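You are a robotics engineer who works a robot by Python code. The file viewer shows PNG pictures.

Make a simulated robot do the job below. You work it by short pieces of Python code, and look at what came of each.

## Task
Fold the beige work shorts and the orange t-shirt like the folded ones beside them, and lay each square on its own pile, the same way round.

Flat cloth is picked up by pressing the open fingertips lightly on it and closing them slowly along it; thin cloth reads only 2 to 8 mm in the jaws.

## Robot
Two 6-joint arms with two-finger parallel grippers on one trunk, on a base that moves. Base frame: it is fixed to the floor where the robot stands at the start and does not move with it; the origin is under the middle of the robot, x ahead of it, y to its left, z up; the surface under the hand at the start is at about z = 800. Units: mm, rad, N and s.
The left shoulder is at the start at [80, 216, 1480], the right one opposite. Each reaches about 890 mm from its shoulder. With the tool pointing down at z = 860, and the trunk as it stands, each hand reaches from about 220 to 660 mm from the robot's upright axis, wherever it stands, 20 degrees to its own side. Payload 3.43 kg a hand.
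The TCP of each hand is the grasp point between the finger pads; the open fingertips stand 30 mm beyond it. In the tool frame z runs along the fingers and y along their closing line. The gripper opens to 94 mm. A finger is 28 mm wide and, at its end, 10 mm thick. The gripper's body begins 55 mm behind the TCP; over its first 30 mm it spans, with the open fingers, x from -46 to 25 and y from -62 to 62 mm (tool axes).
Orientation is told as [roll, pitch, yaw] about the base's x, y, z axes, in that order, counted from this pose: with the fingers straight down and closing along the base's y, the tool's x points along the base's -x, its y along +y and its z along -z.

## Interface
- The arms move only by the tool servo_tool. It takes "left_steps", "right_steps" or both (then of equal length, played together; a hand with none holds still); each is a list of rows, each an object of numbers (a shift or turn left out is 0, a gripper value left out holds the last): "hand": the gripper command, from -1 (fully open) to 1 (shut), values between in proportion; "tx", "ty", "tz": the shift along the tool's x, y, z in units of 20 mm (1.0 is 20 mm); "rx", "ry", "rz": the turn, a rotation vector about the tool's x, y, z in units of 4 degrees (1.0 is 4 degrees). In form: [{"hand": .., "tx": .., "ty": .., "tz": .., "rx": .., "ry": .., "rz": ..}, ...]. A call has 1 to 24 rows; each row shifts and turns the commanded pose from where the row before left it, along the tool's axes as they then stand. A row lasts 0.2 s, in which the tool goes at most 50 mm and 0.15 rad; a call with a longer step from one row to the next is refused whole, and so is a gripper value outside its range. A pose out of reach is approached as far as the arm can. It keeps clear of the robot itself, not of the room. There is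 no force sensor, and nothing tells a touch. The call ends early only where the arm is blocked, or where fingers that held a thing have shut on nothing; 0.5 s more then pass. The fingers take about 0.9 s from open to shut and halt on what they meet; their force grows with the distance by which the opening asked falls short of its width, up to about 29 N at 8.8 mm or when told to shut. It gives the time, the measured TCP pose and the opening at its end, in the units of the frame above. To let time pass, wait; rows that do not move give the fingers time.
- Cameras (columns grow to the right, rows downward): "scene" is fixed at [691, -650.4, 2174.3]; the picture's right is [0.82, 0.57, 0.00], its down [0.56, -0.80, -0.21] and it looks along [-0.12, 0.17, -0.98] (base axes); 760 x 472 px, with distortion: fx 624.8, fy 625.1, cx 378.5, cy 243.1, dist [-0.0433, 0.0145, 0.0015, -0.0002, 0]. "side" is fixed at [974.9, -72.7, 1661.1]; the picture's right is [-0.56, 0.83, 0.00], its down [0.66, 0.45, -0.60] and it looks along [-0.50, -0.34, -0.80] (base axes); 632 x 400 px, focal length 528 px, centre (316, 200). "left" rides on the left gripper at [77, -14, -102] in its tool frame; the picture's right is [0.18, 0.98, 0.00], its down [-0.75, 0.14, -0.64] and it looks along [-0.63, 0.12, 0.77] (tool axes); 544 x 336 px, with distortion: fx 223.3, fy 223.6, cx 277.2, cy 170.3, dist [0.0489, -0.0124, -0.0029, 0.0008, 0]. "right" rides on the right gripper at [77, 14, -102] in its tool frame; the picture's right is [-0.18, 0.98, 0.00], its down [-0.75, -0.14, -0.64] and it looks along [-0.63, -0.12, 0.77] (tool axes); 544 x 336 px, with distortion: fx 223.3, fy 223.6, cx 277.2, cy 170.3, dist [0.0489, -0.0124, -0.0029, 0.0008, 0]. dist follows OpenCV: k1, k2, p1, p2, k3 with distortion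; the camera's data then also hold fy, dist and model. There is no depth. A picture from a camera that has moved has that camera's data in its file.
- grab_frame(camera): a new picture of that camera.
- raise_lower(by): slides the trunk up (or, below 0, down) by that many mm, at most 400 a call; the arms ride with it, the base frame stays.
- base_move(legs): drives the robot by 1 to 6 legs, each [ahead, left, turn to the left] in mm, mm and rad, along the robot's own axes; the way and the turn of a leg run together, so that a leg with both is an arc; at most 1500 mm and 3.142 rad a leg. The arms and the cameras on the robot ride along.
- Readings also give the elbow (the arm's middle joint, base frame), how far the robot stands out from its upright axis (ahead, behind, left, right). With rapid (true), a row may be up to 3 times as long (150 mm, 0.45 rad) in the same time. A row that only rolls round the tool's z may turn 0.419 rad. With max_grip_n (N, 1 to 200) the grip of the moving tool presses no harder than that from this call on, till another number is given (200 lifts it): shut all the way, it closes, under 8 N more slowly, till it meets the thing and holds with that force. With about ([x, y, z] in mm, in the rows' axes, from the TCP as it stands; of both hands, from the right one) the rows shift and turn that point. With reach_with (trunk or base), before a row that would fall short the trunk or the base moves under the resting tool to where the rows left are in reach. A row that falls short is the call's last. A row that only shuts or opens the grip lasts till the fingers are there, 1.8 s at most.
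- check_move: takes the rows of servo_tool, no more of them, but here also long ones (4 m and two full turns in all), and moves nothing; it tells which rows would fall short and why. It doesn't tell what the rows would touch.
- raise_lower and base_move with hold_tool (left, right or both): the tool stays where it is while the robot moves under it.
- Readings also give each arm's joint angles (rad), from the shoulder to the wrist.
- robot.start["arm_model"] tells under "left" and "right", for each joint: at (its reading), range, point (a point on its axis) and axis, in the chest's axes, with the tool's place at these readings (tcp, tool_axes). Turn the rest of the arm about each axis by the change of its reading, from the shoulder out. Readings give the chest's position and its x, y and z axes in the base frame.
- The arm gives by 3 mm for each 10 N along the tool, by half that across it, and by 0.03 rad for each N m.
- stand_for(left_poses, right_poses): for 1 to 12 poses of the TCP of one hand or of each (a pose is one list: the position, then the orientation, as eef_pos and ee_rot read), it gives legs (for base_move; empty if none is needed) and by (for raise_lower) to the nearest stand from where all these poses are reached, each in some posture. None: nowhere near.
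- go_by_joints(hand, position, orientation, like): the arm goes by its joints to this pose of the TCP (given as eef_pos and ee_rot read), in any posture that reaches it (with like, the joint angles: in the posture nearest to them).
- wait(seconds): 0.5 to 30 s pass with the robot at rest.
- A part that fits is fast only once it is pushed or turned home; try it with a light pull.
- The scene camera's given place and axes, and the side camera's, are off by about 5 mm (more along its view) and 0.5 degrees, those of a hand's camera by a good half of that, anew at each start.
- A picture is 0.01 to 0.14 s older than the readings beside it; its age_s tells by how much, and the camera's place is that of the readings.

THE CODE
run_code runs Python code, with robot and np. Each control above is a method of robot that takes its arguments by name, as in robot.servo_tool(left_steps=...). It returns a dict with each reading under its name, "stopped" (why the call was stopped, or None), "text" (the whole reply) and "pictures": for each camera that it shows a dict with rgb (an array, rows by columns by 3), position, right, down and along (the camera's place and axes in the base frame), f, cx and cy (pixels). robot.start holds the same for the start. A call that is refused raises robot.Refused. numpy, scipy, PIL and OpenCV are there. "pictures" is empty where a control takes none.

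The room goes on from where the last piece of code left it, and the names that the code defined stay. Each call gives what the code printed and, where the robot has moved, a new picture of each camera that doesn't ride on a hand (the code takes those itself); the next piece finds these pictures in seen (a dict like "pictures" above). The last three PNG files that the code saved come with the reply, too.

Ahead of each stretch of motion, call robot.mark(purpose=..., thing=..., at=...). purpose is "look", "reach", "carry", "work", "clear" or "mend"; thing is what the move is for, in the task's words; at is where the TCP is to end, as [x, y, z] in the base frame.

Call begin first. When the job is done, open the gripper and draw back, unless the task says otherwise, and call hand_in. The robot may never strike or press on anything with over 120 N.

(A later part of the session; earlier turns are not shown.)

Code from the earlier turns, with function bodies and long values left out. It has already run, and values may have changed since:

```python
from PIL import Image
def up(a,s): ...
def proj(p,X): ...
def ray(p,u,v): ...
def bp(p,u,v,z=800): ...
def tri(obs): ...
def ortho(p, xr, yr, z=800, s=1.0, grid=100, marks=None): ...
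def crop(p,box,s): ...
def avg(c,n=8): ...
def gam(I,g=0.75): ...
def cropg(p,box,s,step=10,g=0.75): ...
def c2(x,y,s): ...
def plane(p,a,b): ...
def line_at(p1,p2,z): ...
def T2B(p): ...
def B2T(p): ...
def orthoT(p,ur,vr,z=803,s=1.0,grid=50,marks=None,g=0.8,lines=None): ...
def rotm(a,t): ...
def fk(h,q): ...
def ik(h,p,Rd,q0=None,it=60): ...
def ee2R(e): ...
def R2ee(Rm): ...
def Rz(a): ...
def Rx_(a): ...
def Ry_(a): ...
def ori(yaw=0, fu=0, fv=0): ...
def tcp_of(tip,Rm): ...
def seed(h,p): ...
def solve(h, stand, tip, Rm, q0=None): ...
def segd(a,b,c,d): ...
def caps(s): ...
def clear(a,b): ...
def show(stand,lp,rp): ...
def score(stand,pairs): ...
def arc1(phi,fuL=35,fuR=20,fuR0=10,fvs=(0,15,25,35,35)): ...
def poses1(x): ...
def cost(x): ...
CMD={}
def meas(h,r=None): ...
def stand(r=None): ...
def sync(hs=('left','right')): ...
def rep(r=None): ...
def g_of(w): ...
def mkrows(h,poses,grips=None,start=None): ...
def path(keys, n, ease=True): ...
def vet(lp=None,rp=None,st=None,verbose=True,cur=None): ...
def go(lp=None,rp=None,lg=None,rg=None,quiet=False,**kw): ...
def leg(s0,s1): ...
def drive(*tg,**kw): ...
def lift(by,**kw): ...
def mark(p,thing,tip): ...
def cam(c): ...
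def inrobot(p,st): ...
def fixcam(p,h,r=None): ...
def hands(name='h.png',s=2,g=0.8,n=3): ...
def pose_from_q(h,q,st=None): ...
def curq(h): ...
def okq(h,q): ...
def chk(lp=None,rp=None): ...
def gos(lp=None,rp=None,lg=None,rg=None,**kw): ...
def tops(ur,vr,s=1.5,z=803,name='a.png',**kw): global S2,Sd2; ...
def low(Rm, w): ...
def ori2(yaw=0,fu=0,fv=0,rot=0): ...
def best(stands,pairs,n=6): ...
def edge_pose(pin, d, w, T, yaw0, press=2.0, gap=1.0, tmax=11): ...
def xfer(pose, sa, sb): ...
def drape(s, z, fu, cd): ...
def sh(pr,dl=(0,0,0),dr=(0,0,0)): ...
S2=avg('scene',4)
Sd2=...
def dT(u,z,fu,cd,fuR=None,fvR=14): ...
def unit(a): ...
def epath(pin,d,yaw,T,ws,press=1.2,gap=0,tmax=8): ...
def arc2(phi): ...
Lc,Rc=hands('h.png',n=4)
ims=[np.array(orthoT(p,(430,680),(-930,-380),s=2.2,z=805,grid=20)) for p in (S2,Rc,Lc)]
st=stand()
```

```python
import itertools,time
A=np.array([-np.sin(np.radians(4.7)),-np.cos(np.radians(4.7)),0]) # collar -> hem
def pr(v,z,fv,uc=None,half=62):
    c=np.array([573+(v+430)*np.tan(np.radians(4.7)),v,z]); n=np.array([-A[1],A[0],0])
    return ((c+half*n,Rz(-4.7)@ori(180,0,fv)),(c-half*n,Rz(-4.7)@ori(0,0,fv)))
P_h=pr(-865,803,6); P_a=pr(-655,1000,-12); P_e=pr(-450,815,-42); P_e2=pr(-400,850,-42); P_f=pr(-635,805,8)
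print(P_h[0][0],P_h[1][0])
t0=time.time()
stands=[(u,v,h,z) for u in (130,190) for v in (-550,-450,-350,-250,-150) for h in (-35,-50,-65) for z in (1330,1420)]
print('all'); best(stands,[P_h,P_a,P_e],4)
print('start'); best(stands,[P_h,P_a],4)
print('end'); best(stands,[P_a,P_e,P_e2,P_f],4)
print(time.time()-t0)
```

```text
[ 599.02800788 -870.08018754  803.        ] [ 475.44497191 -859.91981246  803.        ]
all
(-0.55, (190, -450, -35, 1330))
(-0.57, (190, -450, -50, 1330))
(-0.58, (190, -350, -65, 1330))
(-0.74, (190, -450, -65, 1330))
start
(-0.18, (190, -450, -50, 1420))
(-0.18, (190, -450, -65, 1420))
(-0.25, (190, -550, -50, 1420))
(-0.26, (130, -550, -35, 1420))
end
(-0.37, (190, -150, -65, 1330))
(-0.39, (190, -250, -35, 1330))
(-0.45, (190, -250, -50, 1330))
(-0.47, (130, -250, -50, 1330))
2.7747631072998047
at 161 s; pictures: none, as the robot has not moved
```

```python
for nm,P,s4 in (('h',P_h,(190,-450,-50,1420)),('a',P_a,(190,-450,-50,1420)),('e',P_e,(190,-450,-50,1420)),('a',P_a,(190,-150,-65,1330)),('e',P_e,(190,-150,-65,1330)),('e2',P_e2,(190,-150,-65,1330)),('f',P_f,(190,-150,-65,1330))):
    print(nm,s4,show(s4,*P))
print([ (j['range']) for j in robot.start['arm_model']['left']['joints']] if 'joints' in robot.start['arm_model']['left'] else robot.start['arm_model']['left'])
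```

```text
h (190, -450, -50, 1420) L e0 q[-0.35  0.71  0.54 -0.04 -1.35 -1.99] m0.51 elz1171 | R e0 q[-0.34  0.31  1.22  0.09 -1.58 -0.45] m0.43 elz1086 | clr 11
a (190, -450, -50, 1420) L e0 q[ 0.03  0.04  2.21  0.18 -2.1  -2.28] m-0.09 elz1059 | R e0 q[-0.99  0.29  1.87 -0.25 -2.19  0.05] m-0.18 elz1084 | clr -8
e (190, -450, -50, 1420) L e0 q[ 1.17 -0.27  1.73  0.68 -1.74  2.78] m0.22 elz1061 | R e34 q[-1.55  0.7   0.49 -0.49 -1.72  0.83] m-0.57 elz1167 | clr -86
a (190, -150, -65, 1330) L e0 q[-0.04  0.65  1.59  0.11 -2.05 -1.99] m-0.04 elz1063 | R e0 q[-0.58  0.72  1.45 -0.21 -2.06 -0.58] m-0.06 elz1082 | clr 10
e (190, -150, -65, 1330) L e0 q[ 0.5  -0.2   1.96  0.62 -1.36 -2.6 ] m0.41 elz968 | R e0 q[-1.19  0.4   1.22 -0.73 -1.7   0.07] m-0.21 elz1011 | clr -38
e2 (190, -150, -65, 1330) L e0 q[ 0.66 -0.26  2.11  0.67 -1.54 -2.66] m0.34 elz970 | R e0 q[-1.28  0.43  1.29 -0.74 -1.83  0.08] m-0.30 elz1016 | clr -53
f (190, -150, -65, 1330) L e0 q[-0.09  0.69  0.89 -0.06 -1.7  -2.  ] m0.30 elz1073 | R e0 q[-0.49  0.71  0.85  0.12 -1.63 -0.56] m0.37 elz1078 | clr 9
{'at': [-0.52849, 0.38851, 0.0, 1.62281, 0.00087, -2.00887, 0.52883], 'range': [[-1.8675, 1.8675], [-1.15192, 2.16421], [0.0, 0.0], [0.03491, 2.56563], [-2.86234, 2.86234], [-2.00713, 2.00713], [-3.00197, 3.00197]], 'point': [[79.7, 215.8, 102.1], [79.7, 215.8, 0.2], [115.3, 195.0, -100.4], [227.9, 129.2, -321.2], [320.9, 74.9, -311.3], [489.6, -23.6, -219.1], [489.7, -23.7, -289.1]], 'axis': [[-0.0002, 0.0001, 1.0], [-0.5043, -0.8636, 0.0], [0.0, 0.0, 0.0], [-0.5043, -0.8636, 0.0], [-0.781, 0.4561, -0.4267], [-0.5046, -0.8634, 0.0008], [-0.0019, 0.002, 1.0]], 'slides': [False, False, False, False, False, False, False], 'tcp': [489.9, -24.0, -424.1], 'tool_axes': [[-1.0, 0.0001, -0.0019], [0.0001, 1.0, -0.002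], [0.0019, -0.002, -1.0]]}
at 161 s; pictures: none, as the robot has not moved
```

```python
def pr(v,z,fv,half=66,sl=-7,sr=7,ang=-4.7,uc=None):
    c=np.array([573+(v+430)*np.tan(np.radians(4.7)) if uc is None else uc,v,z]); n=Rz(ang)@np.array([1.,0,0])
    return ((c+half*n,Rz(ang)@ori(180,sl,fv)),(c-half*n,Rz(ang)@ori(0,sr,fv)))
PS=dict(h=pr(-865,803,6),q=pr(-770,940,-15),a=pr(-660,1000,-28),d=pr(-530,940,-35),e=pr(-450,815,-40),e2=pr(-410,850,-40),f=pr(-635,805,8))
stands=[(u,v,h,z) for u in (120,195) for v in range(-650,1,50) for h in (-20,-35,-50,-65,-80) for z in (1300,1400,1490)]
t0=time.time()
TB={k:np.array([score(s,[P]) for s in stands]) for k,P in PS.items()}
print(time.time()-t0)
def top(keys,n=4):
    m=np.min([TB[k] for k in keys],0); o=np.argsort(-m)[:n]; print(keys,[(round(float(m[i]),2),stands[i]) for i in o])
for k in PS: top([k])
top(['h','q']);top(['h','q','a']);top(['h','q','a','d']);top(['a','d','e','e2']);top(['d','e','e2']);top(['d','e','e2','f']);top(['h','q','a','d','e'])
```

```text
23.430793285369873
['h'] [(0.21, (195, -400, -65, 1400)), (0.21, (195, -450, -65, 1400)), (0.21, (195, -350, -65, 1300)), (0.21, (195, -500, -50, 1400))]
['q'] [(0.21, (195, -250, -50, 1400)), (0.21, (195, -250, -65, 1400)), (0.21, (195, -200, -65, 1400)), (0.21, (195, -150, -65, 1300))]
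['a'] [(0.21, (195, -50, -65, 1300)), (0.21, (195, 0, -65, 1300)), (0.21, (195, -50, -65, 1400)), (0.21, (195, 0, -80, 1300))]
['d'] [(0.19, (195, 0, -50, 1300)), (0.19, (195, 0, -65, 1300)), (0.19, (195, 0, -50, 1490)), (0.18, (195, 0, -35, 1400))]
['e'] [(0.16, (195, 0, -35, 1400)), (0.15, (195, -50, -50, 1490)), (0.13, (195, 0, -50, 1400)), (0.12, (195, 0, -20, 1300))]
['e2'] [(0.12, (195, 0, -50, 1490)), (0.12, (195, 0, -20, 1400)), (0.12, (195, 0, -35, 1490)), (0.11, (195, -50, -35, 1490))]
['f'] [(0.21, (195, -200, -65, 1400)), (0.21, (195, -250, -65, 1490)), (0.21, (195, -250, -50, 1400)), (0.2, (195, -150, -65, 1300))]
['h', 'q'] [(0.1, (195, -400, -65, 1400)), (0.09, (195, -450, -50, 1400)), (0.05, (195, -500, -50, 1400)), (0.05, (195, -450, -65, 1400))]
['h', 'q', 'a'] [(-0.16, (195, -450, -50, 1400)), (-0.18, (120, -550, -35, 1400)), (-0.2, (195, -400, -65, 1400)), (-0.22, (120, -500, -50, 1400))]
['h', 'q', 'a', 'd'] [(-0.37, (120, -500, -35, 1300)), (-0.38, (195, -400, -50, 1300)), (-0.39, (120, -350, -65, 1300)), (-0.39, (120, -450, -50, 1300))]
['a', 'd', 'e', 'e2'] [(0.05, (195, -50, -50, 1300)), (0.04, (195, 0, -65, 1300)), (0.03, (195, 0, -65, 1400)), (0.03, (195, -50, -50, 1400))]
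['d', 'e', 'e2'] [(0.1, (195, 0, -35, 1400)), (0.1, (195, 0, -35, 1300)), (0.09, (195, 0, -50, 1300)), (0.08, (195, 0, -50, 1400))]
['d', 'e', 'e2', 'f'] [(-0.19, (195, -250, -35, 1300)), (-0.24, (195, -200, -50, 1300)), (-0.27, (120, -150, -65, 1300)), (-0.28, (195, -300, -35, 1300))]
['h', 'q', 'a', 'd', 'e'] [(-0.5, (120, -500, -35, 1300)), (-0.51, (195, -500, -35, 1300)), (-0.52, (195, -450, -35, 1300)), (-0.54, (195, -400, -50, 1300))]
at 161 s; pictures: none, as the robot has not moved
```

```python
stands=[(u,v,h,z) for u in (195,) for v in range(-550,-249,50) for h in (-35,-45,-55,-65) for z in (1350,1420,1500)]
for va in (-830,-880,-920):
    PS=dict(h=pr(-865,803,6),a=pr(va,1000,-28),d=pr(va+130,940,-32),e=pr(va+200,815,-35),e2=pr(va+235,850,-35),f=pr(va+20,805,8))
    TB={k:np.array([score(s,[P]) for s in stands]) for k,P in PS.items()}
    print(va); top(list(PS),3)
    m=np.min([TB[k] for k in PS],0); s4=stands[int(np.argmax(m))]
    for k,P in PS.items(): print('  ',k,show(s4,*P))
```

```text
-830
['h', 'a', 'd', 'e', 'e2', 'f'] [(-0.29, (195, -350, -65, 1350)), (-0.3, (195, -400, -55, 1350)), (-0.3, (195, -450, -45, 1350))]
   h L e0 q[-0.09  0.88  0.45  0.07 -1.47 -2.01] m0.41 elz1147 | R e0 q[-0.4   0.59  0.99  0.16 -1.55 -0.65] m0.46 elz1069 | clr 62
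   a L e0 q[ 0.07  0.43  1.82  0.39 -1.88 -2.  ] m0.13 elz1035 | R e0 q[-0.69  0.46  1.77 -0.43 -1.89 -0.6 ] m0.11 elz1041 | clr 62
   d L e0 q[ 0.3   0.06  2.1   0.5  -1.82 -2.21] m0.19 elz991 | R e0 q[-1.01  0.3   1.78 -0.57 -1.86 -0.31] m-0.03 elz1015 | clr 40
   e L e0 q[ 0.5  -0.17  1.92  0.58 -1.52 -2.59] m0.41 elz987 | R e0 q[-1.19  0.24  1.45 -0.62 -1.62  0.05] m-0.21 elz1007 | clr -4
   e2 L e0 q[ 0.61 -0.21  2.06  0.61 -1.67 -2.62] m0.34 elz988 | R e0 q[-1.27  0.26  1.53 -0.63 -1.75  0.05] m-0.29 elz1009 | clr -18
   f L e0 q[-0.05  0.63  0.93  0.05 -1.73 -2.02] m0.27 elz1078 | R e0 q[-0.47  0.49  1.16  0.18 -1.62 -0.56] m0.38 elz1047 | clr 62
-880
['h', 'a', 'd', 'e', 'e2', 'f'] [(-0.18, (195, -350, -65, 1350)), (-0.19, (195, -400, -55, 1350)), (-0.2, (195, -450, -45, 1350))]
   h L e0 q[-0.09  0.88  0.45  0.07 -1.47 -2.01] m0.41 elz1147 | R e0 q[-0.4   0.59  0.99  0.16 -1.55 -0.65] m0.46 elz1069 | clr 62
   a L e0 q[ 0.01  0.53  1.65  0.36 -1.79 -1.98] m0.22 elz1056 | R e0 q[-0.6   0.5   1.69 -0.39 -1.83 -0.66] m0.18 elz1050 | clr 62
   d L e0 q[ 0.21  0.15  1.99  0.46 -1.76 -2.15] m0.24 elz998 | R e0 q[-0.89  0.31  1.76 -0.54 -1.8  -0.39] m0.09 elz1017 | clr 48
   e L e0 q[ 0.37 -0.09  1.84  0.55 -1.46 -2.48] m0.52 elz986 | R e0 q[-1.08  0.22  1.47 -0.61 -1.56 -0.05] m-0.10 elz1005 | clr 15
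   e2 L e0 q[ 0.46 -0.14  2.    0.57 -1.6  -2.5 ] m0.41 elz986 | R e0 q[-1.16  0.24  1.56 -0.62 -1.69 -0.05] m-0.18 elz1007 | clr 5
   f L e0 q[-0.09  0.91  0.39  0.05 -1.48 -2.  ] m0.36 elz1156 | R e0 q[-0.4   0.59  0.99  0.18 -1.57 -0.65] m0.44 elz1070 | clr 62
-920
['h', 'a', 'd', 'e', 'e2', 'f'] [(-0.2, (195, -400, -65, 1350)), (-0.21, (195, -450, -55, 1350)), (-0.23, (195, -500, -45, 1350))]
   h L e0 q[-0.06  0.61  0.95  0.06 -1.71 -2.02] m0.30 elz1074 | R e0 q[-0.47  0.47  1.19  0.15 -1.61 -0.56] m0.39 elz1044 | clr 62
   a L e0 q[ 0.01  0.5   1.69  0.36 -1.81 -1.98] m0.20 elz1050 | R e0 q[-0.61  0.48  1.73 -0.39 -1.85 -0.65] m0.16 elz1047 | clr 62
   d L e0 q[ 0.21  0.13  2.02  0.47 -1.77 -2.15] m0.23 elz995 | R e0 q[-0.91  0.3   1.79 -0.55 -1.82 -0.38] m0.07 elz1015 | clr 47
   e L e0 q[ 0.39 -0.12  1.87  0.55 -1.46 -2.49] m0.51 elz986 | R e0 q[-1.1   0.21  1.48 -0.61 -1.58 -0.03] m-0.12 elz1004 | clr 13
   e2 L e0 q[ 0.48 -0.16  2.02  0.58 -1.6  -2.51] m0.40 elz986 | R e0 q[-1.18  0.23  1.57 -0.63 -1.71 -0.03] m-0.20 elz1006 | clr 2
   f L e0 q[-0.09  0.81  0.59  0.05 -1.58 -2.  ] m0.43 elz1127 | R e0 q[-0.41  0.56  1.05  0.18 -1.59 -0.63] m0.42 elz1063 | clr 62
at 161 s; pictures: none, as the robot has not moved
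```

```python
xy=[(u,v,h) for u in (195,) for v in range(-550,-224,25) for h in (-25,-35,-45,-55,-65,-75)]
zs=(1250,1300,1350,1420,1500)
for va in (-860,-900):
    PS=dict(h=pr(-865,803,6),a=pr(va,1000,-22),d=pr(va+130,940,-20),e=pr(va+200,815,-20),e2=pr(va+215,860,-20))
    T_={k:np.array([[score((*s,z),[P]) for z in zs] for s in xy]) for k,P in PS.items()}
    rest=np.min([T_[k] for k in ('a','d','e','e2')],0)
    m=np.minimum(T_['h'].max(1),rest.max(1)); o=np.argsort(-m)[:5]
    print(va)
    for i in o: print(xy[i],round(m[i],2),'h',T_['h'][i].round(2),'rest',rest[i].round(2))
    i=o[0]
    for k,P in PS.items(): print('  ',k,show((*xy[i],zs[int(np.argmax(T_['h'][i] if k=='h' else rest[i]))]),*P))
```

```text
-860
(195, -350, -55) 0.06 h [ 0.08 -9.   -9.   -9.   -9.  ] rest [-0.23 -0.1   0.02  0.05  0.06]
(195, -375, -55) 0.0 h [ 0.06  0.2  -9.   -9.   -9.  ] rest [-0.25 -0.13 -0.    0.    0.  ]
(195, -325, -65) 0.0 h [ 0.2  0.1 -9.  -9.  -9. ] rest [-0.2  -0.07  0.    0.    0.  ]
(195, -425, -45) -0.01 h [-0.03  0.12 -9.   -9.   -9.  ] rest [-0.38 -0.25 -0.11 -0.02 -0.01]
(195, -275, -75) -0.01 h [ 0.15 -9.   -9.   -9.   -9.  ] rest [-0.18 -0.06 -0.01 -0.01 -0.01]
   h L e0 q[-0.27  1.01  0.51  0.07 -1.67 -1.98] m0.34 elz1088 | R e0 q[-0.22  0.49  1.48  0.17 -1.93 -0.59] m0.08 elz947 | clr 62
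   a L e0 q[-0.19  0.54  1.18  0.29 -1.44 -2.1 ] m0.57 elz1208 | R e0 q[-0.43  0.27  1.59 -0.29 -1.57 -0.51] m0.43 elz1161 | clr 61
   d L e0 q[-0.05  0.22  1.49  0.31 -1.5  -2.23] m0.51 elz1154 | R e0 q[-0.7   0.15  1.58 -0.32 -1.54 -0.21] m0.28 elz1147 | clr 47
   e L e0 q[ 0.06  0.12  1.21  0.35 -1.18 -2.46] m0.54 elz1145 | R e0 q[-0.88  0.19  1.12 -0.37 -1.2   0.09] m0.10 elz1152 | clr 41
   e2 L e0 q[ 0.09  0.05  1.44  0.34 -1.34 -2.43] m0.57 elz1140 | R e0 q[-0.91  0.15  1.32 -0.36 -1.37  0.07] m0.07 elz1148 | clr 33
-900
(195, -325, -65) 0.09 h [ 0.2  0.1 -9.  -9.  -9. ] rest [-0.14 -0.01  0.09  0.09  0.09]
(195, -375, -55) 0.08 h [ 0.06  0.2  -9.   -9.   -9.  ] rest [-0.22 -0.08  0.04  0.07  0.08]
(195, -350, -55) 0.08 h [ 0.08 -9.   -9.   -9.   -9.  ] rest [-0.19 -0.06  0.07  0.1   0.11]
(195, -275, -75) 0.06 h [ 0.15 -9.   -9.   -9.   -9.  ] rest [-0.12  0.01  0.06  0.06 -0.03]
(195, -425, -45) 0.05 h [-0.03  0.12 -9.   -9.   -9.  ] rest [-0.34 -0.21 -0.07  0.04  0.05]
   h L e0 q[-0.1   0.9   0.73  0.07 -1.77 -1.97] m0.23 elz1053 | R e0 q[-0.37  0.66  1.19  0.16 -1.81 -0.64] m0.20 elz986 | clr 62
   a L e0 q[-0.05  0.69  1.38  0.29 -1.77 -1.97] m0.23 elz1095 | R e0 q[-0.48  0.6   1.55 -0.26 -1.83 -0.7 ] m0.18 elz1072 | clr 62
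   d L e0 q[ 0.08  0.36  1.77  0.31 -1.89 -2.06] m0.12 elz1023 | R e0 q[-0.7   0.4   1.71 -0.29 -1.85 -0.49] m0.16 elz1030 | clr 59
   e L e0 q[ 0.18  0.11  1.7   0.32 -1.62 -2.24] m0.39 elz994 | R e0 q[-0.85  0.26  1.51 -0.31 -1.57 -0.25] m0.13 elz1009 | clr 42
   e2 L e0 q[ 0.2   0.11  1.85  0.33 -1.76 -2.22] m0.24 elz994 | R e0 q[-0.89  0.27  1.63 -0.32 -1.71 -0.26] m0.09 elz1011 | clr 42
at 161 s; pictures: none, as the robot has not moved
```

```python
gl=(np.array([497,-640,811.5]),ori(90,8,0)); gr=(np.array([497,-830,811.]),ori(88,8,0))
st=stand()
print(show(st,gl,gr))
for u,fl,fr in ((468,12,25),(445,10,25)):
    print(show(st,(np.array([u,-640,806.]),ori(90,fl,0)),(np.array([u-20,-830,806.]),ori(88,fr,0))))
lp=path([CMD['left'],(gl[0]+[4,22,48],ori(92,14,0)),gl],9); rp=path([CMD['right'],(gr[0]+[10,-6,42],ori(86,14,0)),gr],9)
o=vet(lp,rp); print(chk(lp,rp))
```

```text
L e0 q[-0.75 -0.07  2.07 -0.1  -1.9   2.29] m0.11 elz945 | R e0 q[-0.11 -0.31  2.28 -0.02 -1.84 -1.43] m0.17 elz953 | clr 37
L e0 q[-0.86 -0.16  2.14 -0.16 -1.83  2.38] m0.12 elz946 | R e0 q[-0.22 -0.69  2.42 -0.09 -1.3  -1.31] m0.15 elz1007 | clr 41
L e0 q[-0.9  -0.19  2.16 -0.14 -1.86  2.43] m0.08 elz947 | R e0 q[-0.27 -0.77  2.44 -0.12 -1.25 -1.25] m0.12 elz1023 | clr 41
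vet e0.2 marL 0.05 marR 0.09 elbL 2.07 elbR 2.28 clr 37 elz 945 maxv -378 steps [24.79  0.11] [14.51  0.11]
True
at 161 s; pictures: scene, side
```

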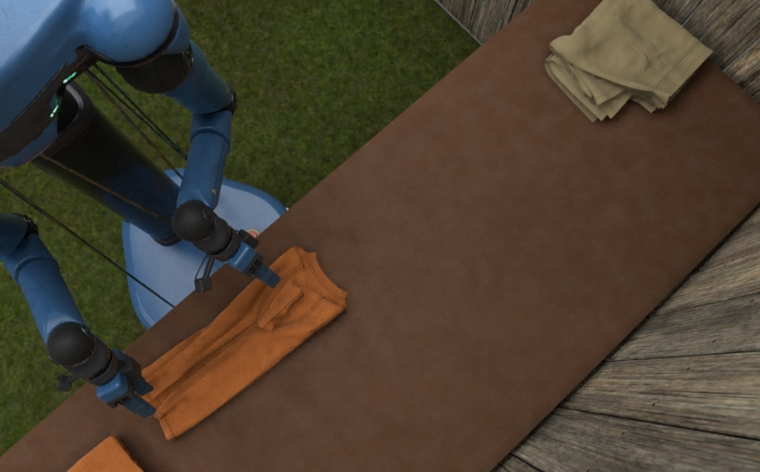

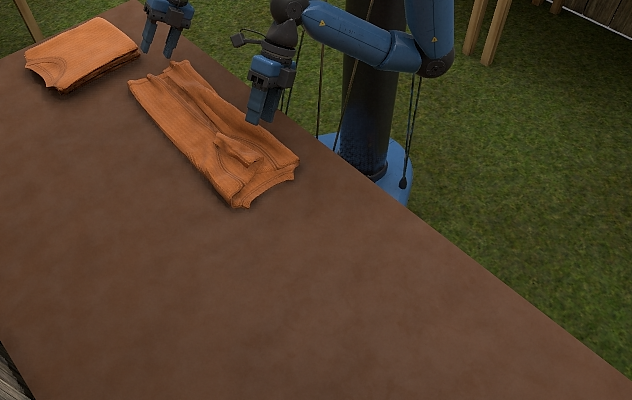

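```python
mark('reach','orange t-shirt: loose near side fold',gl[0])
gos(lp,rp,[g_of(38)]*9,[g_of(38)]*9)
Lc,Rc=hands('h.png')
```

```text
vet e0.2 marL 0.05 marR 0.09 elbL 2.07 elbR 2.28 clr 37 elz 945 maxv -378 steps [24.79  0.11] [14.51  0.11]
t 163.2 stop None stand [ 154.8 -639.8    0.  1309.3]
  left tip [ 495. -639.  813.] err [-2.   1.   1.5] rot err 0.010 w 37.8 q [-0.754, -0.079, 0.0, 2.086, -0.098, -1.899, 2.281]
  right tip [ 496.5 -830.   810.4] err [-0.5  0.  -0.6] rot err 0.006 w 38.4 q [-0.108, -0.311, 0.0, 2.285, -0.012, -1.836, -1.431]
at 163 s; pictures: scene, side, h.png
```

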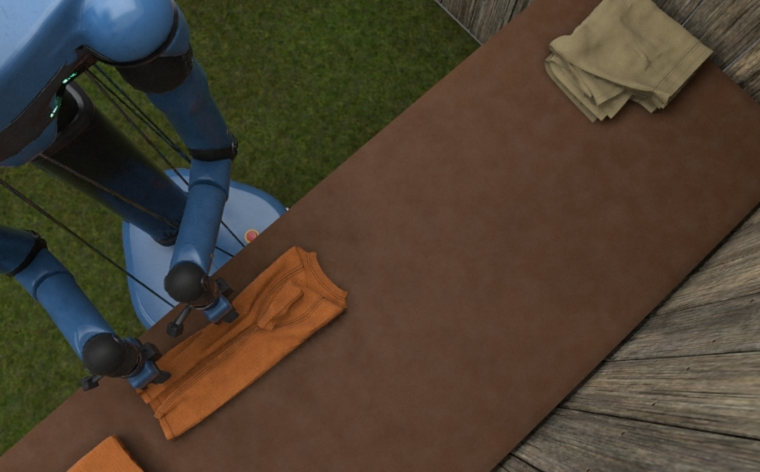

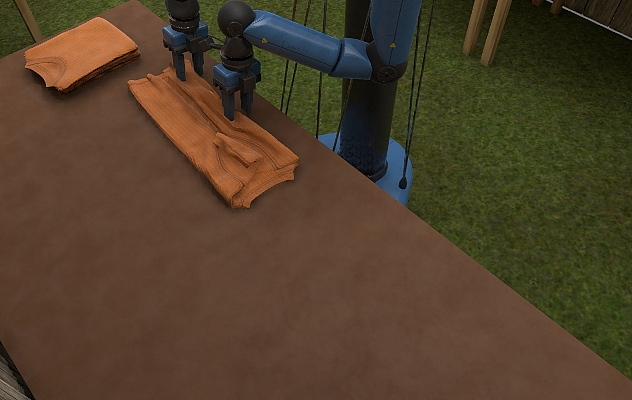

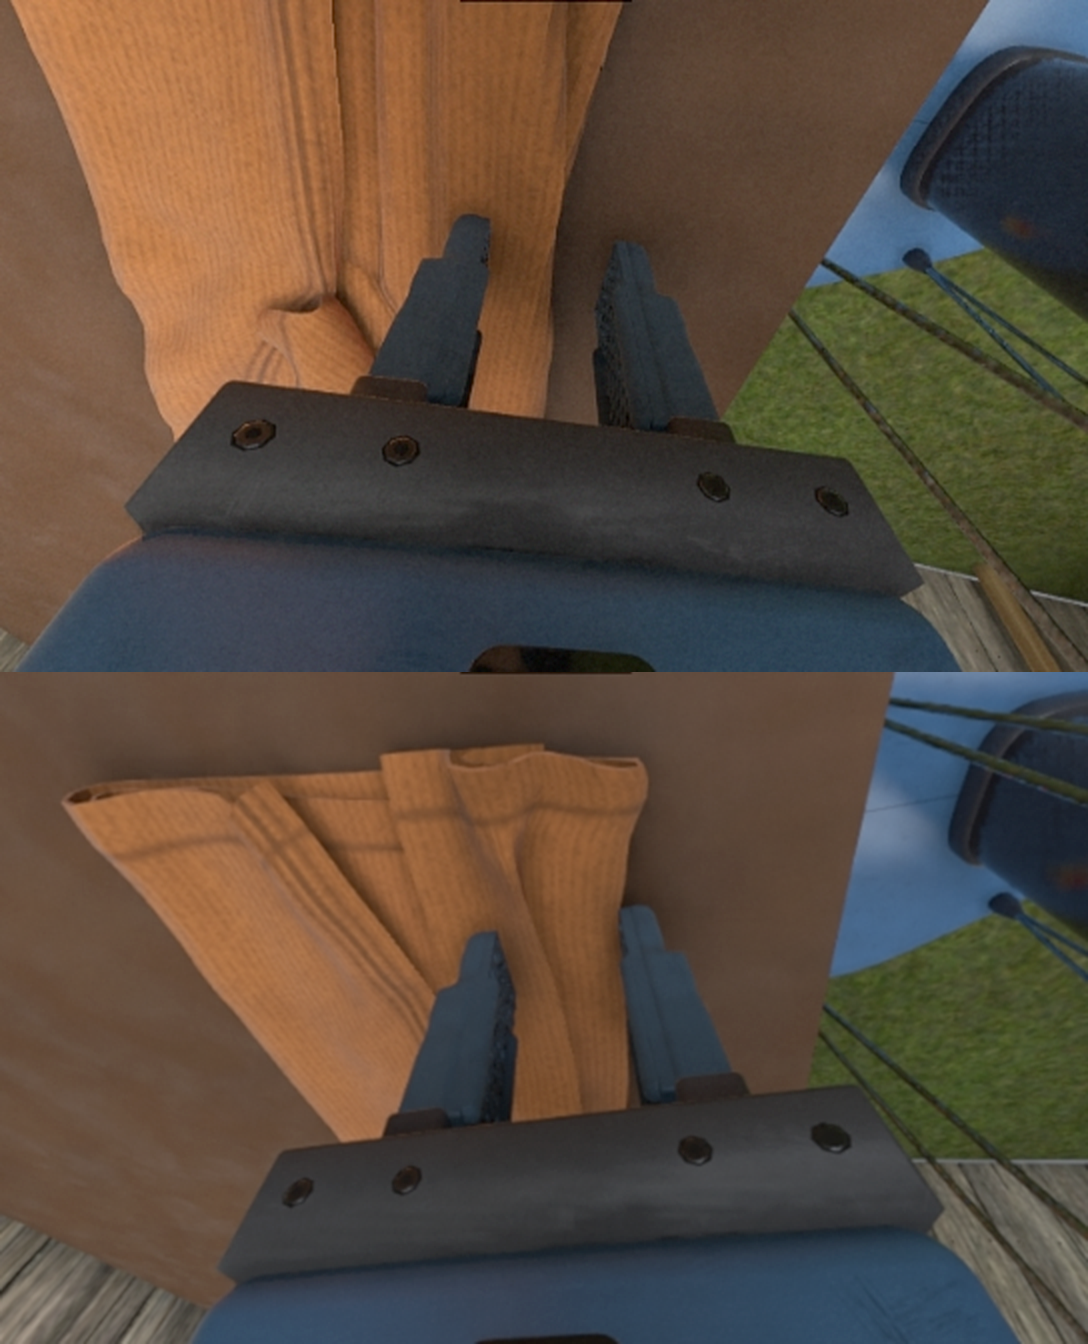

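```python
mark('work','orange t-shirt: smooth the near side fold',[468,-640,808])
lp=path([CMD['left'],(np.array([503,-640,810.]),ori(90,6,0))],5,ease=False); rp=path([CMD['right'],(np.array([501,-830,811.]),ori(88,6,0))],5,ease=False)
gs=[g_of(w) for w in (28,18,8,0,0)]
gos(lp,rp,gs,gs)
Lc,Rc=hands('h.png')
```

```text
vet e0.0 marL 0.09 marR 0.13 elbL 2.04 elbR 2.26 clr 37 elz 945 maxv -433 steps [1.44 0.01] [1.01 0.01]
t 164.8 stop None stand [ 154.6 -639.7    0.  1309.3]
  left tip [ 500.8 -638.4  811.6] err [-2.2  1.6  1.6] rot err 0.010 w 2.4 q [-0.723, -0.049, 0.0, 2.053, -0.068, -1.925, 2.258]
  right tip [ 500.  -830.4  811. ] err [-1.  -0.4 -0. ] rot err 0.007 w 4.5 q [-0.099, -0.279, 0.0, 2.264, -0.007, -1.878, -1.436]
at 165 s; pictures: scene, side, h.png
```

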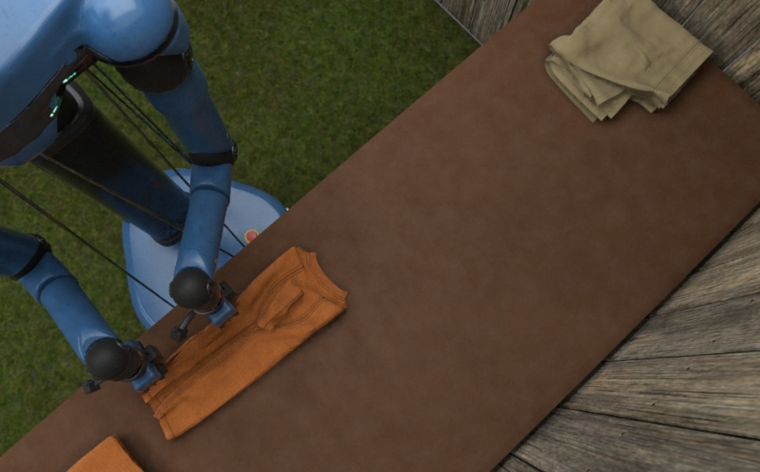

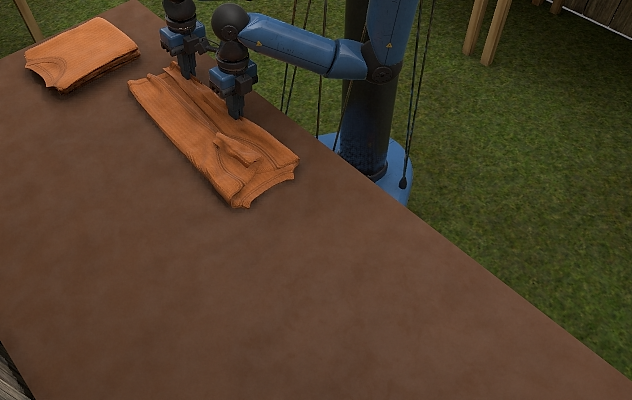

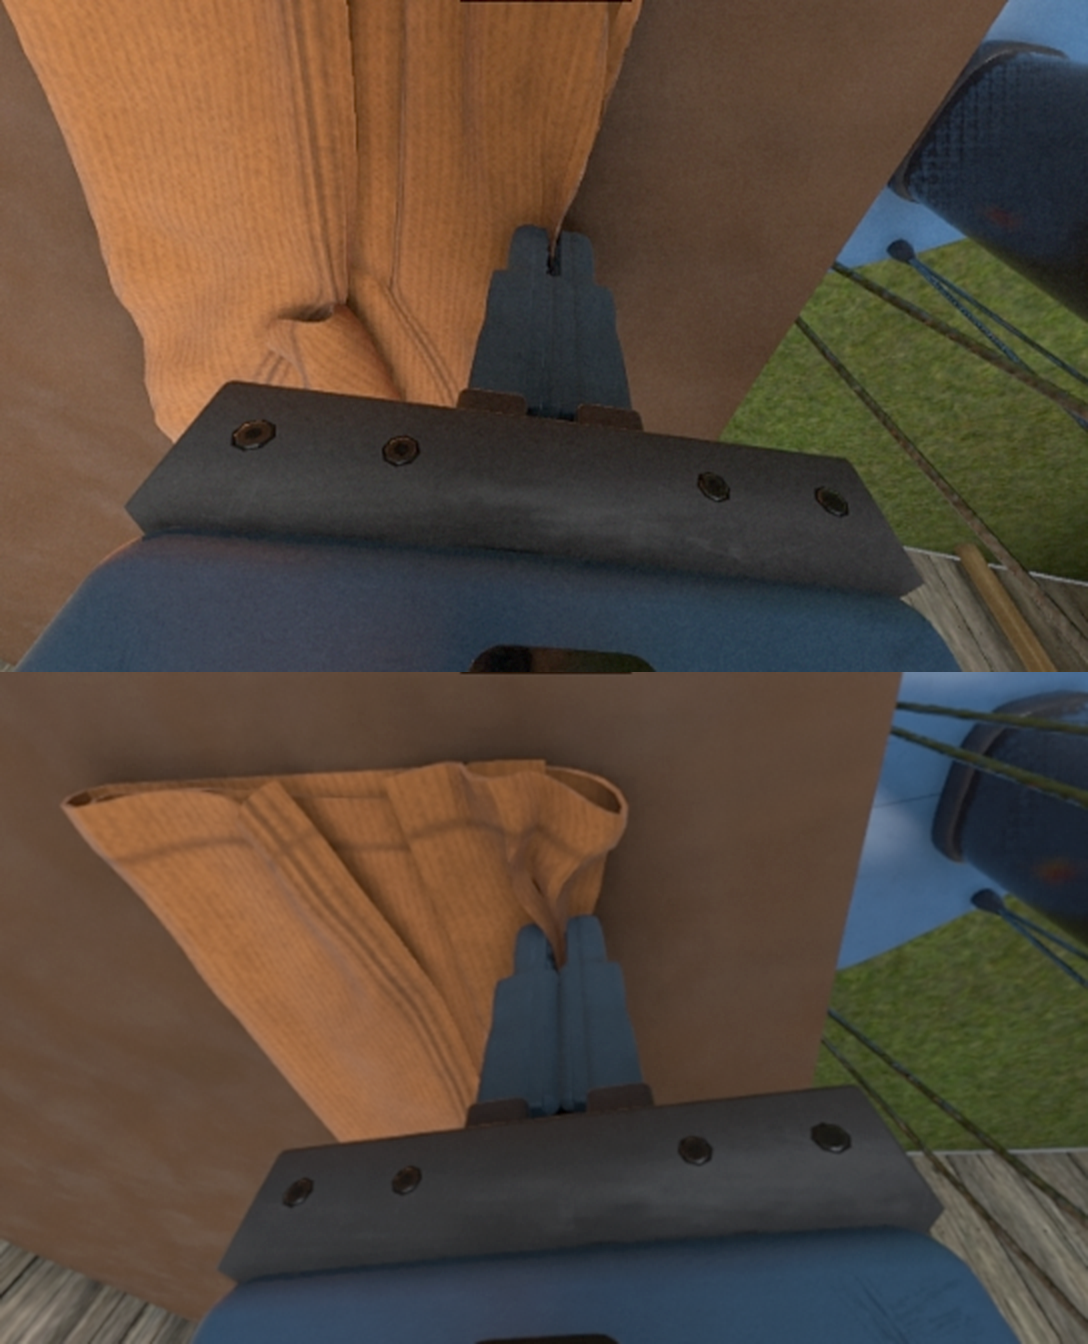

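```python
lp=path([CMD['left'],(np.array([489,-640,812.]),ori(90,11,0)),(np.array([474,-639,804.]),ori(90,16,0))],7)
rp=path([CMD['right'],(np.array([479,-829,819.]),ori(88,17,0)),(np.array([455,-827,806.5]),ori(86,28,0))],7)
gos(lp,rp)
Lc,Rc=hands('h.png')
S2=avg('scene',3); Sd2=avg('side',3)
Image.fromarray(np.vstack([np.array(orthoT(p,(400,700),(-930,-380),s=2.2,z=805,grid=20)) for p in (S2,Sd2)])).save('a.png')
```

```text
vet e0.2 marL 0.09 marR 0.15 elbL 2.06 elbR 2.29 clr 37 elz 945 maxv -399 steps [6.47 0.03] [10.77  0.07]
t 166.7 stop None stand [ 154.4 -639.5    0.  1309.4]
  left tip [ 471.3 -637.2  805.4] err [-2.7  1.8  1.4] rot err 0.009 w 2.4 q [-0.892, -0.201, 0.0, 2.154, -0.218, -1.765, 2.393]
  right tip [ 454.4 -827.4  808.4] err [-0.6 -0.4  1.9] rot err 0.010 w 4.5 q [-0.246, -0.712, 0.0, 2.412, -0.12, -1.215, -1.244]
at 169 s; pictures: scene, side, h.png, a.png
```

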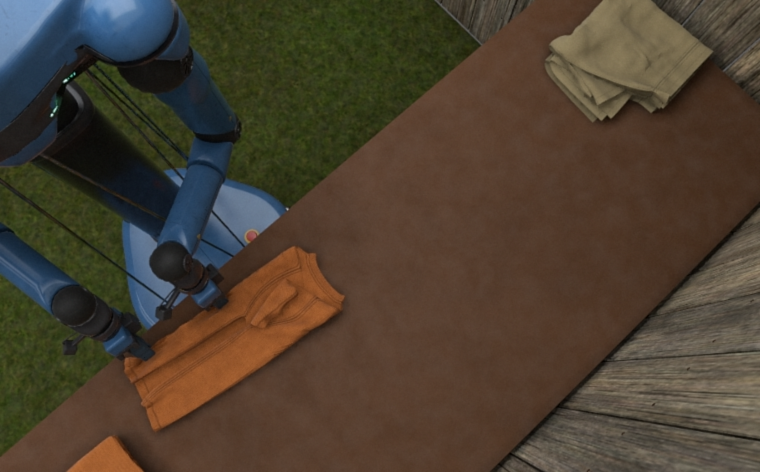

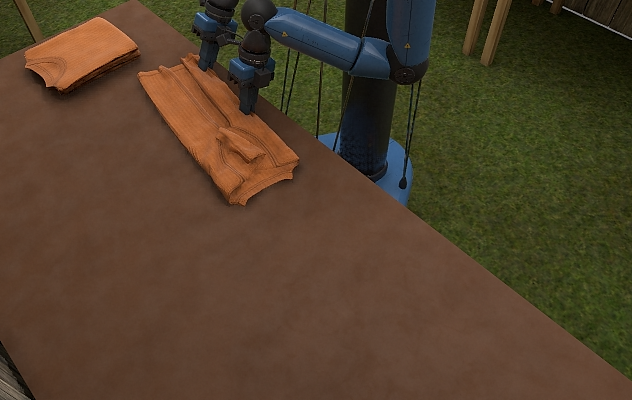

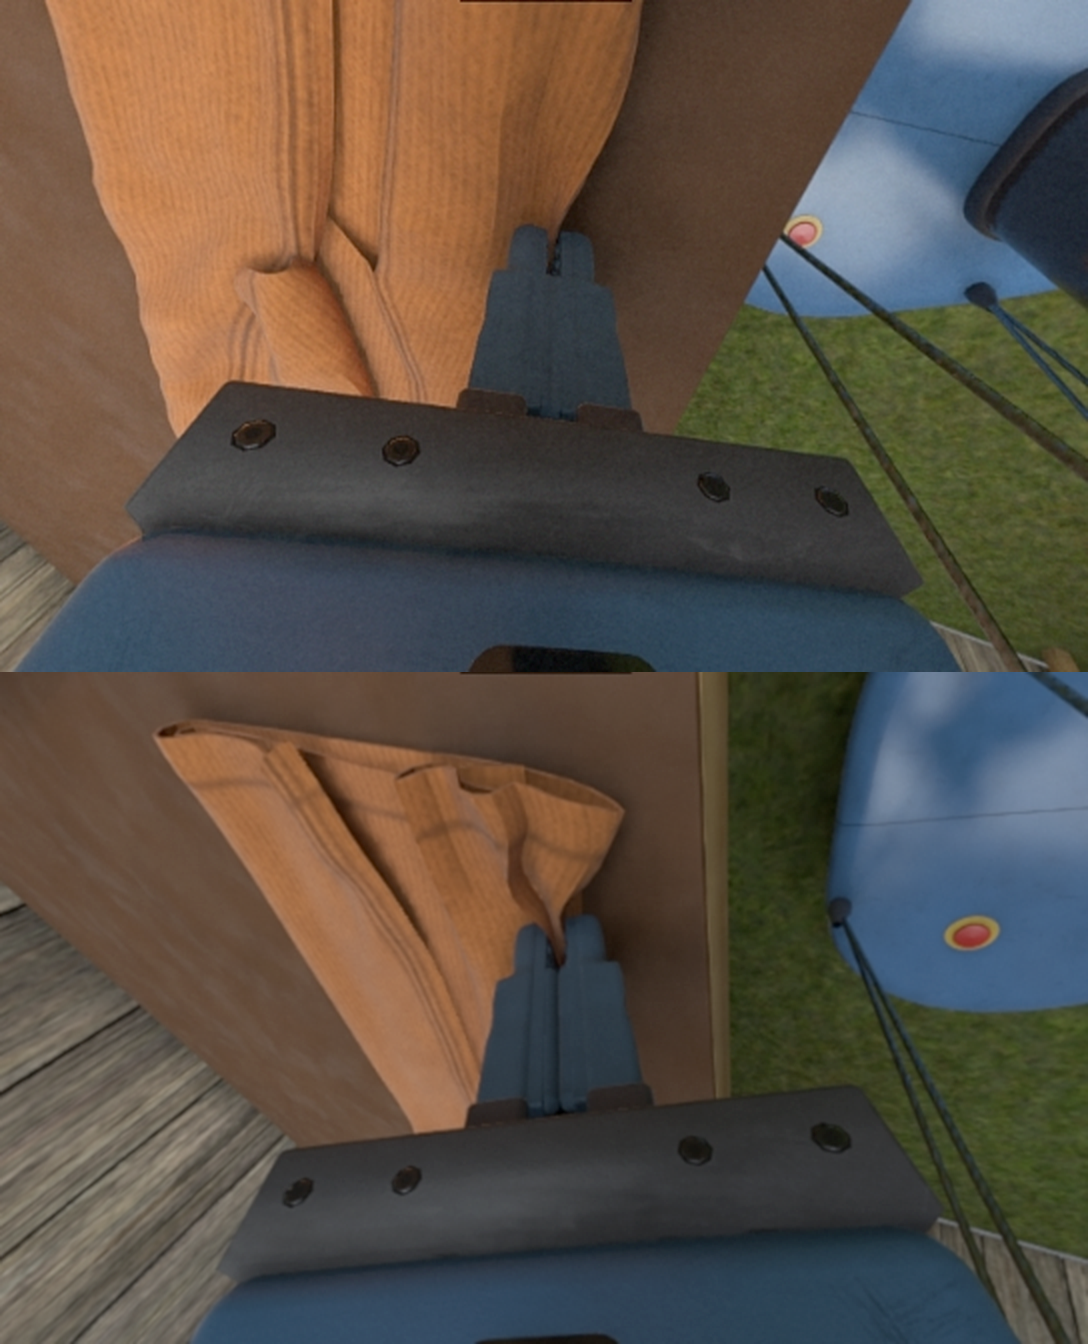

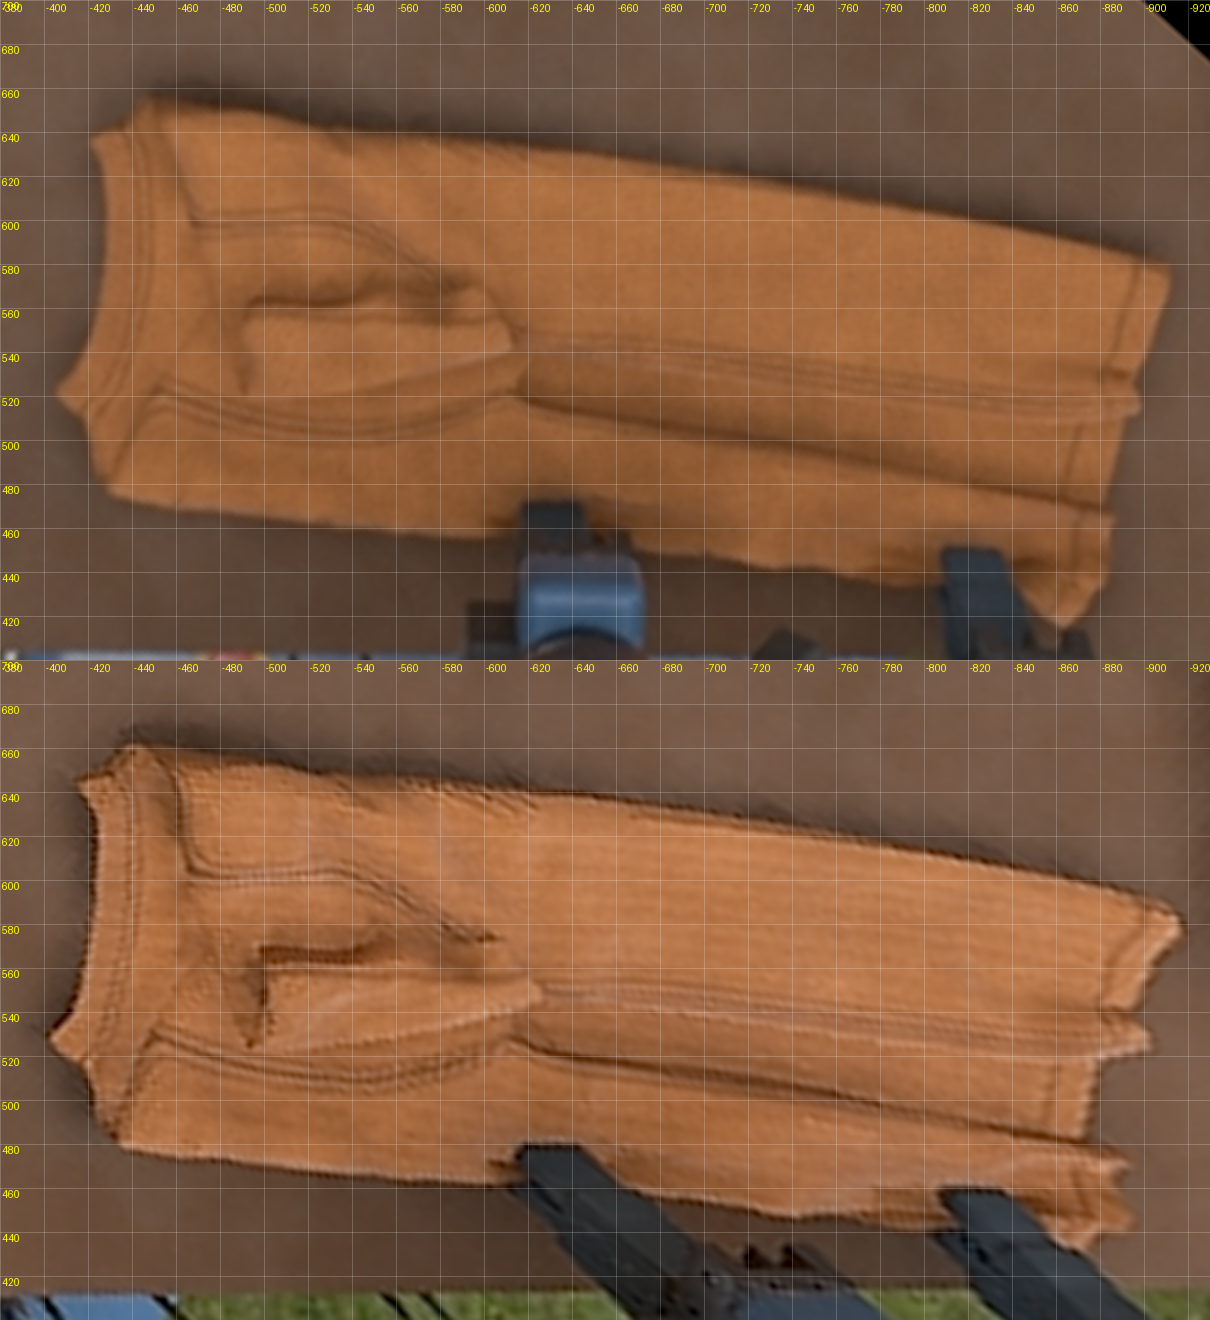

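```python
def inner(u,v,z,w,yaw,fu):
    Rm=ori(yaw,fu,0); d=np.array([np.cos(np.radians(fu)),0,np.sin(np.radians(fu))])
    return (np.array([u,v,z])-d*w/2,Rm)
Ws=[10,20,22,22,22,22,22,22,22,22]
L=[(475,805.5,15),(475,809,12),(472,811,9),(467,811,6),(463,808,4),(462,804,4),(462,803,4),(462,803,4),(464,815,6),(470,845,10)]
R=[(457,808.5,26),(457,812,20),(453,814,14),(447,813,8),(443,809,4),(441,805,4),(441,804,4),(441,804,4),(444,816,6),(452,846,10)]
lp=[inner(u,-639,z,w,90,f) for (u,z,f),w in zip(L,Ws)]; rp=[inner(u,-827,z,w,85,f) for (u,z,f),w in zip(R,Ws)]
print([round(p[0][2]-low(p[1],w),1) for p,w in zip(lp,Ws)],[round(p[0][2]-low(p[1],w),1) for p,w in zip(rp,Ws)])
gs=[g_of(22)]*10
mark('work','orange t-shirt: press the side fold flat',lp[6][0])
gos(lp,rp,gs,gs)
Lc,Rc=hands('h.png')
S2=avg('scene',3); Sd2=avg('side',3)
Image.fromarray(np.vstack([np.array(orthoT(p,(400,700),(-930,-380),s=2.2,z=805,grid=20)) for p in (S2,Sd2)])).save('a.png')
```

```text
[np.float64(800.8), np.float64(803.2), np.float64(806.3), np.float64(807.9), np.float64(805.9), np.float64(801.9), np.float64(800.9), np.float64(800.9), np.float64(811.9), np.float64(839.8)] [np.float64(800.2), np.float64(802.1), np.float64(806.5), np.float64(808.7), np.float64(806.8), np.float64(802.8), np.float64(801.8), np.float64(801.8), np.float64(812.8), np.float64(840.6)]
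vet e0.2 marL 0.02 marR 0.07 elbL 2.11 elbR 2.37 clr 37 elz 945 maxv -400 steps [29.23  0.07] [29.57  0.1 ]
t 171.6 stop None stand [ 154.9 -639.7    0.  1309.3]
  left tip [ 457.3 -637.3  844.7] err [-1.9  1.7  1.6] rot err 0.009 w 22.2 q [-0.859, -0.136, 0.0, 2.244, -0.136, -1.988, 2.361]
  right tip [ 439.7 -827.6  844. ] err [-1.5 -0.6 -0.1] rot err 0.004 w 21.6 q [-0.166, -0.483, 0.0, 2.503, -0.028, -1.847, -1.323]
at 172 s; pictures: scene, side, h.png, a.png
```

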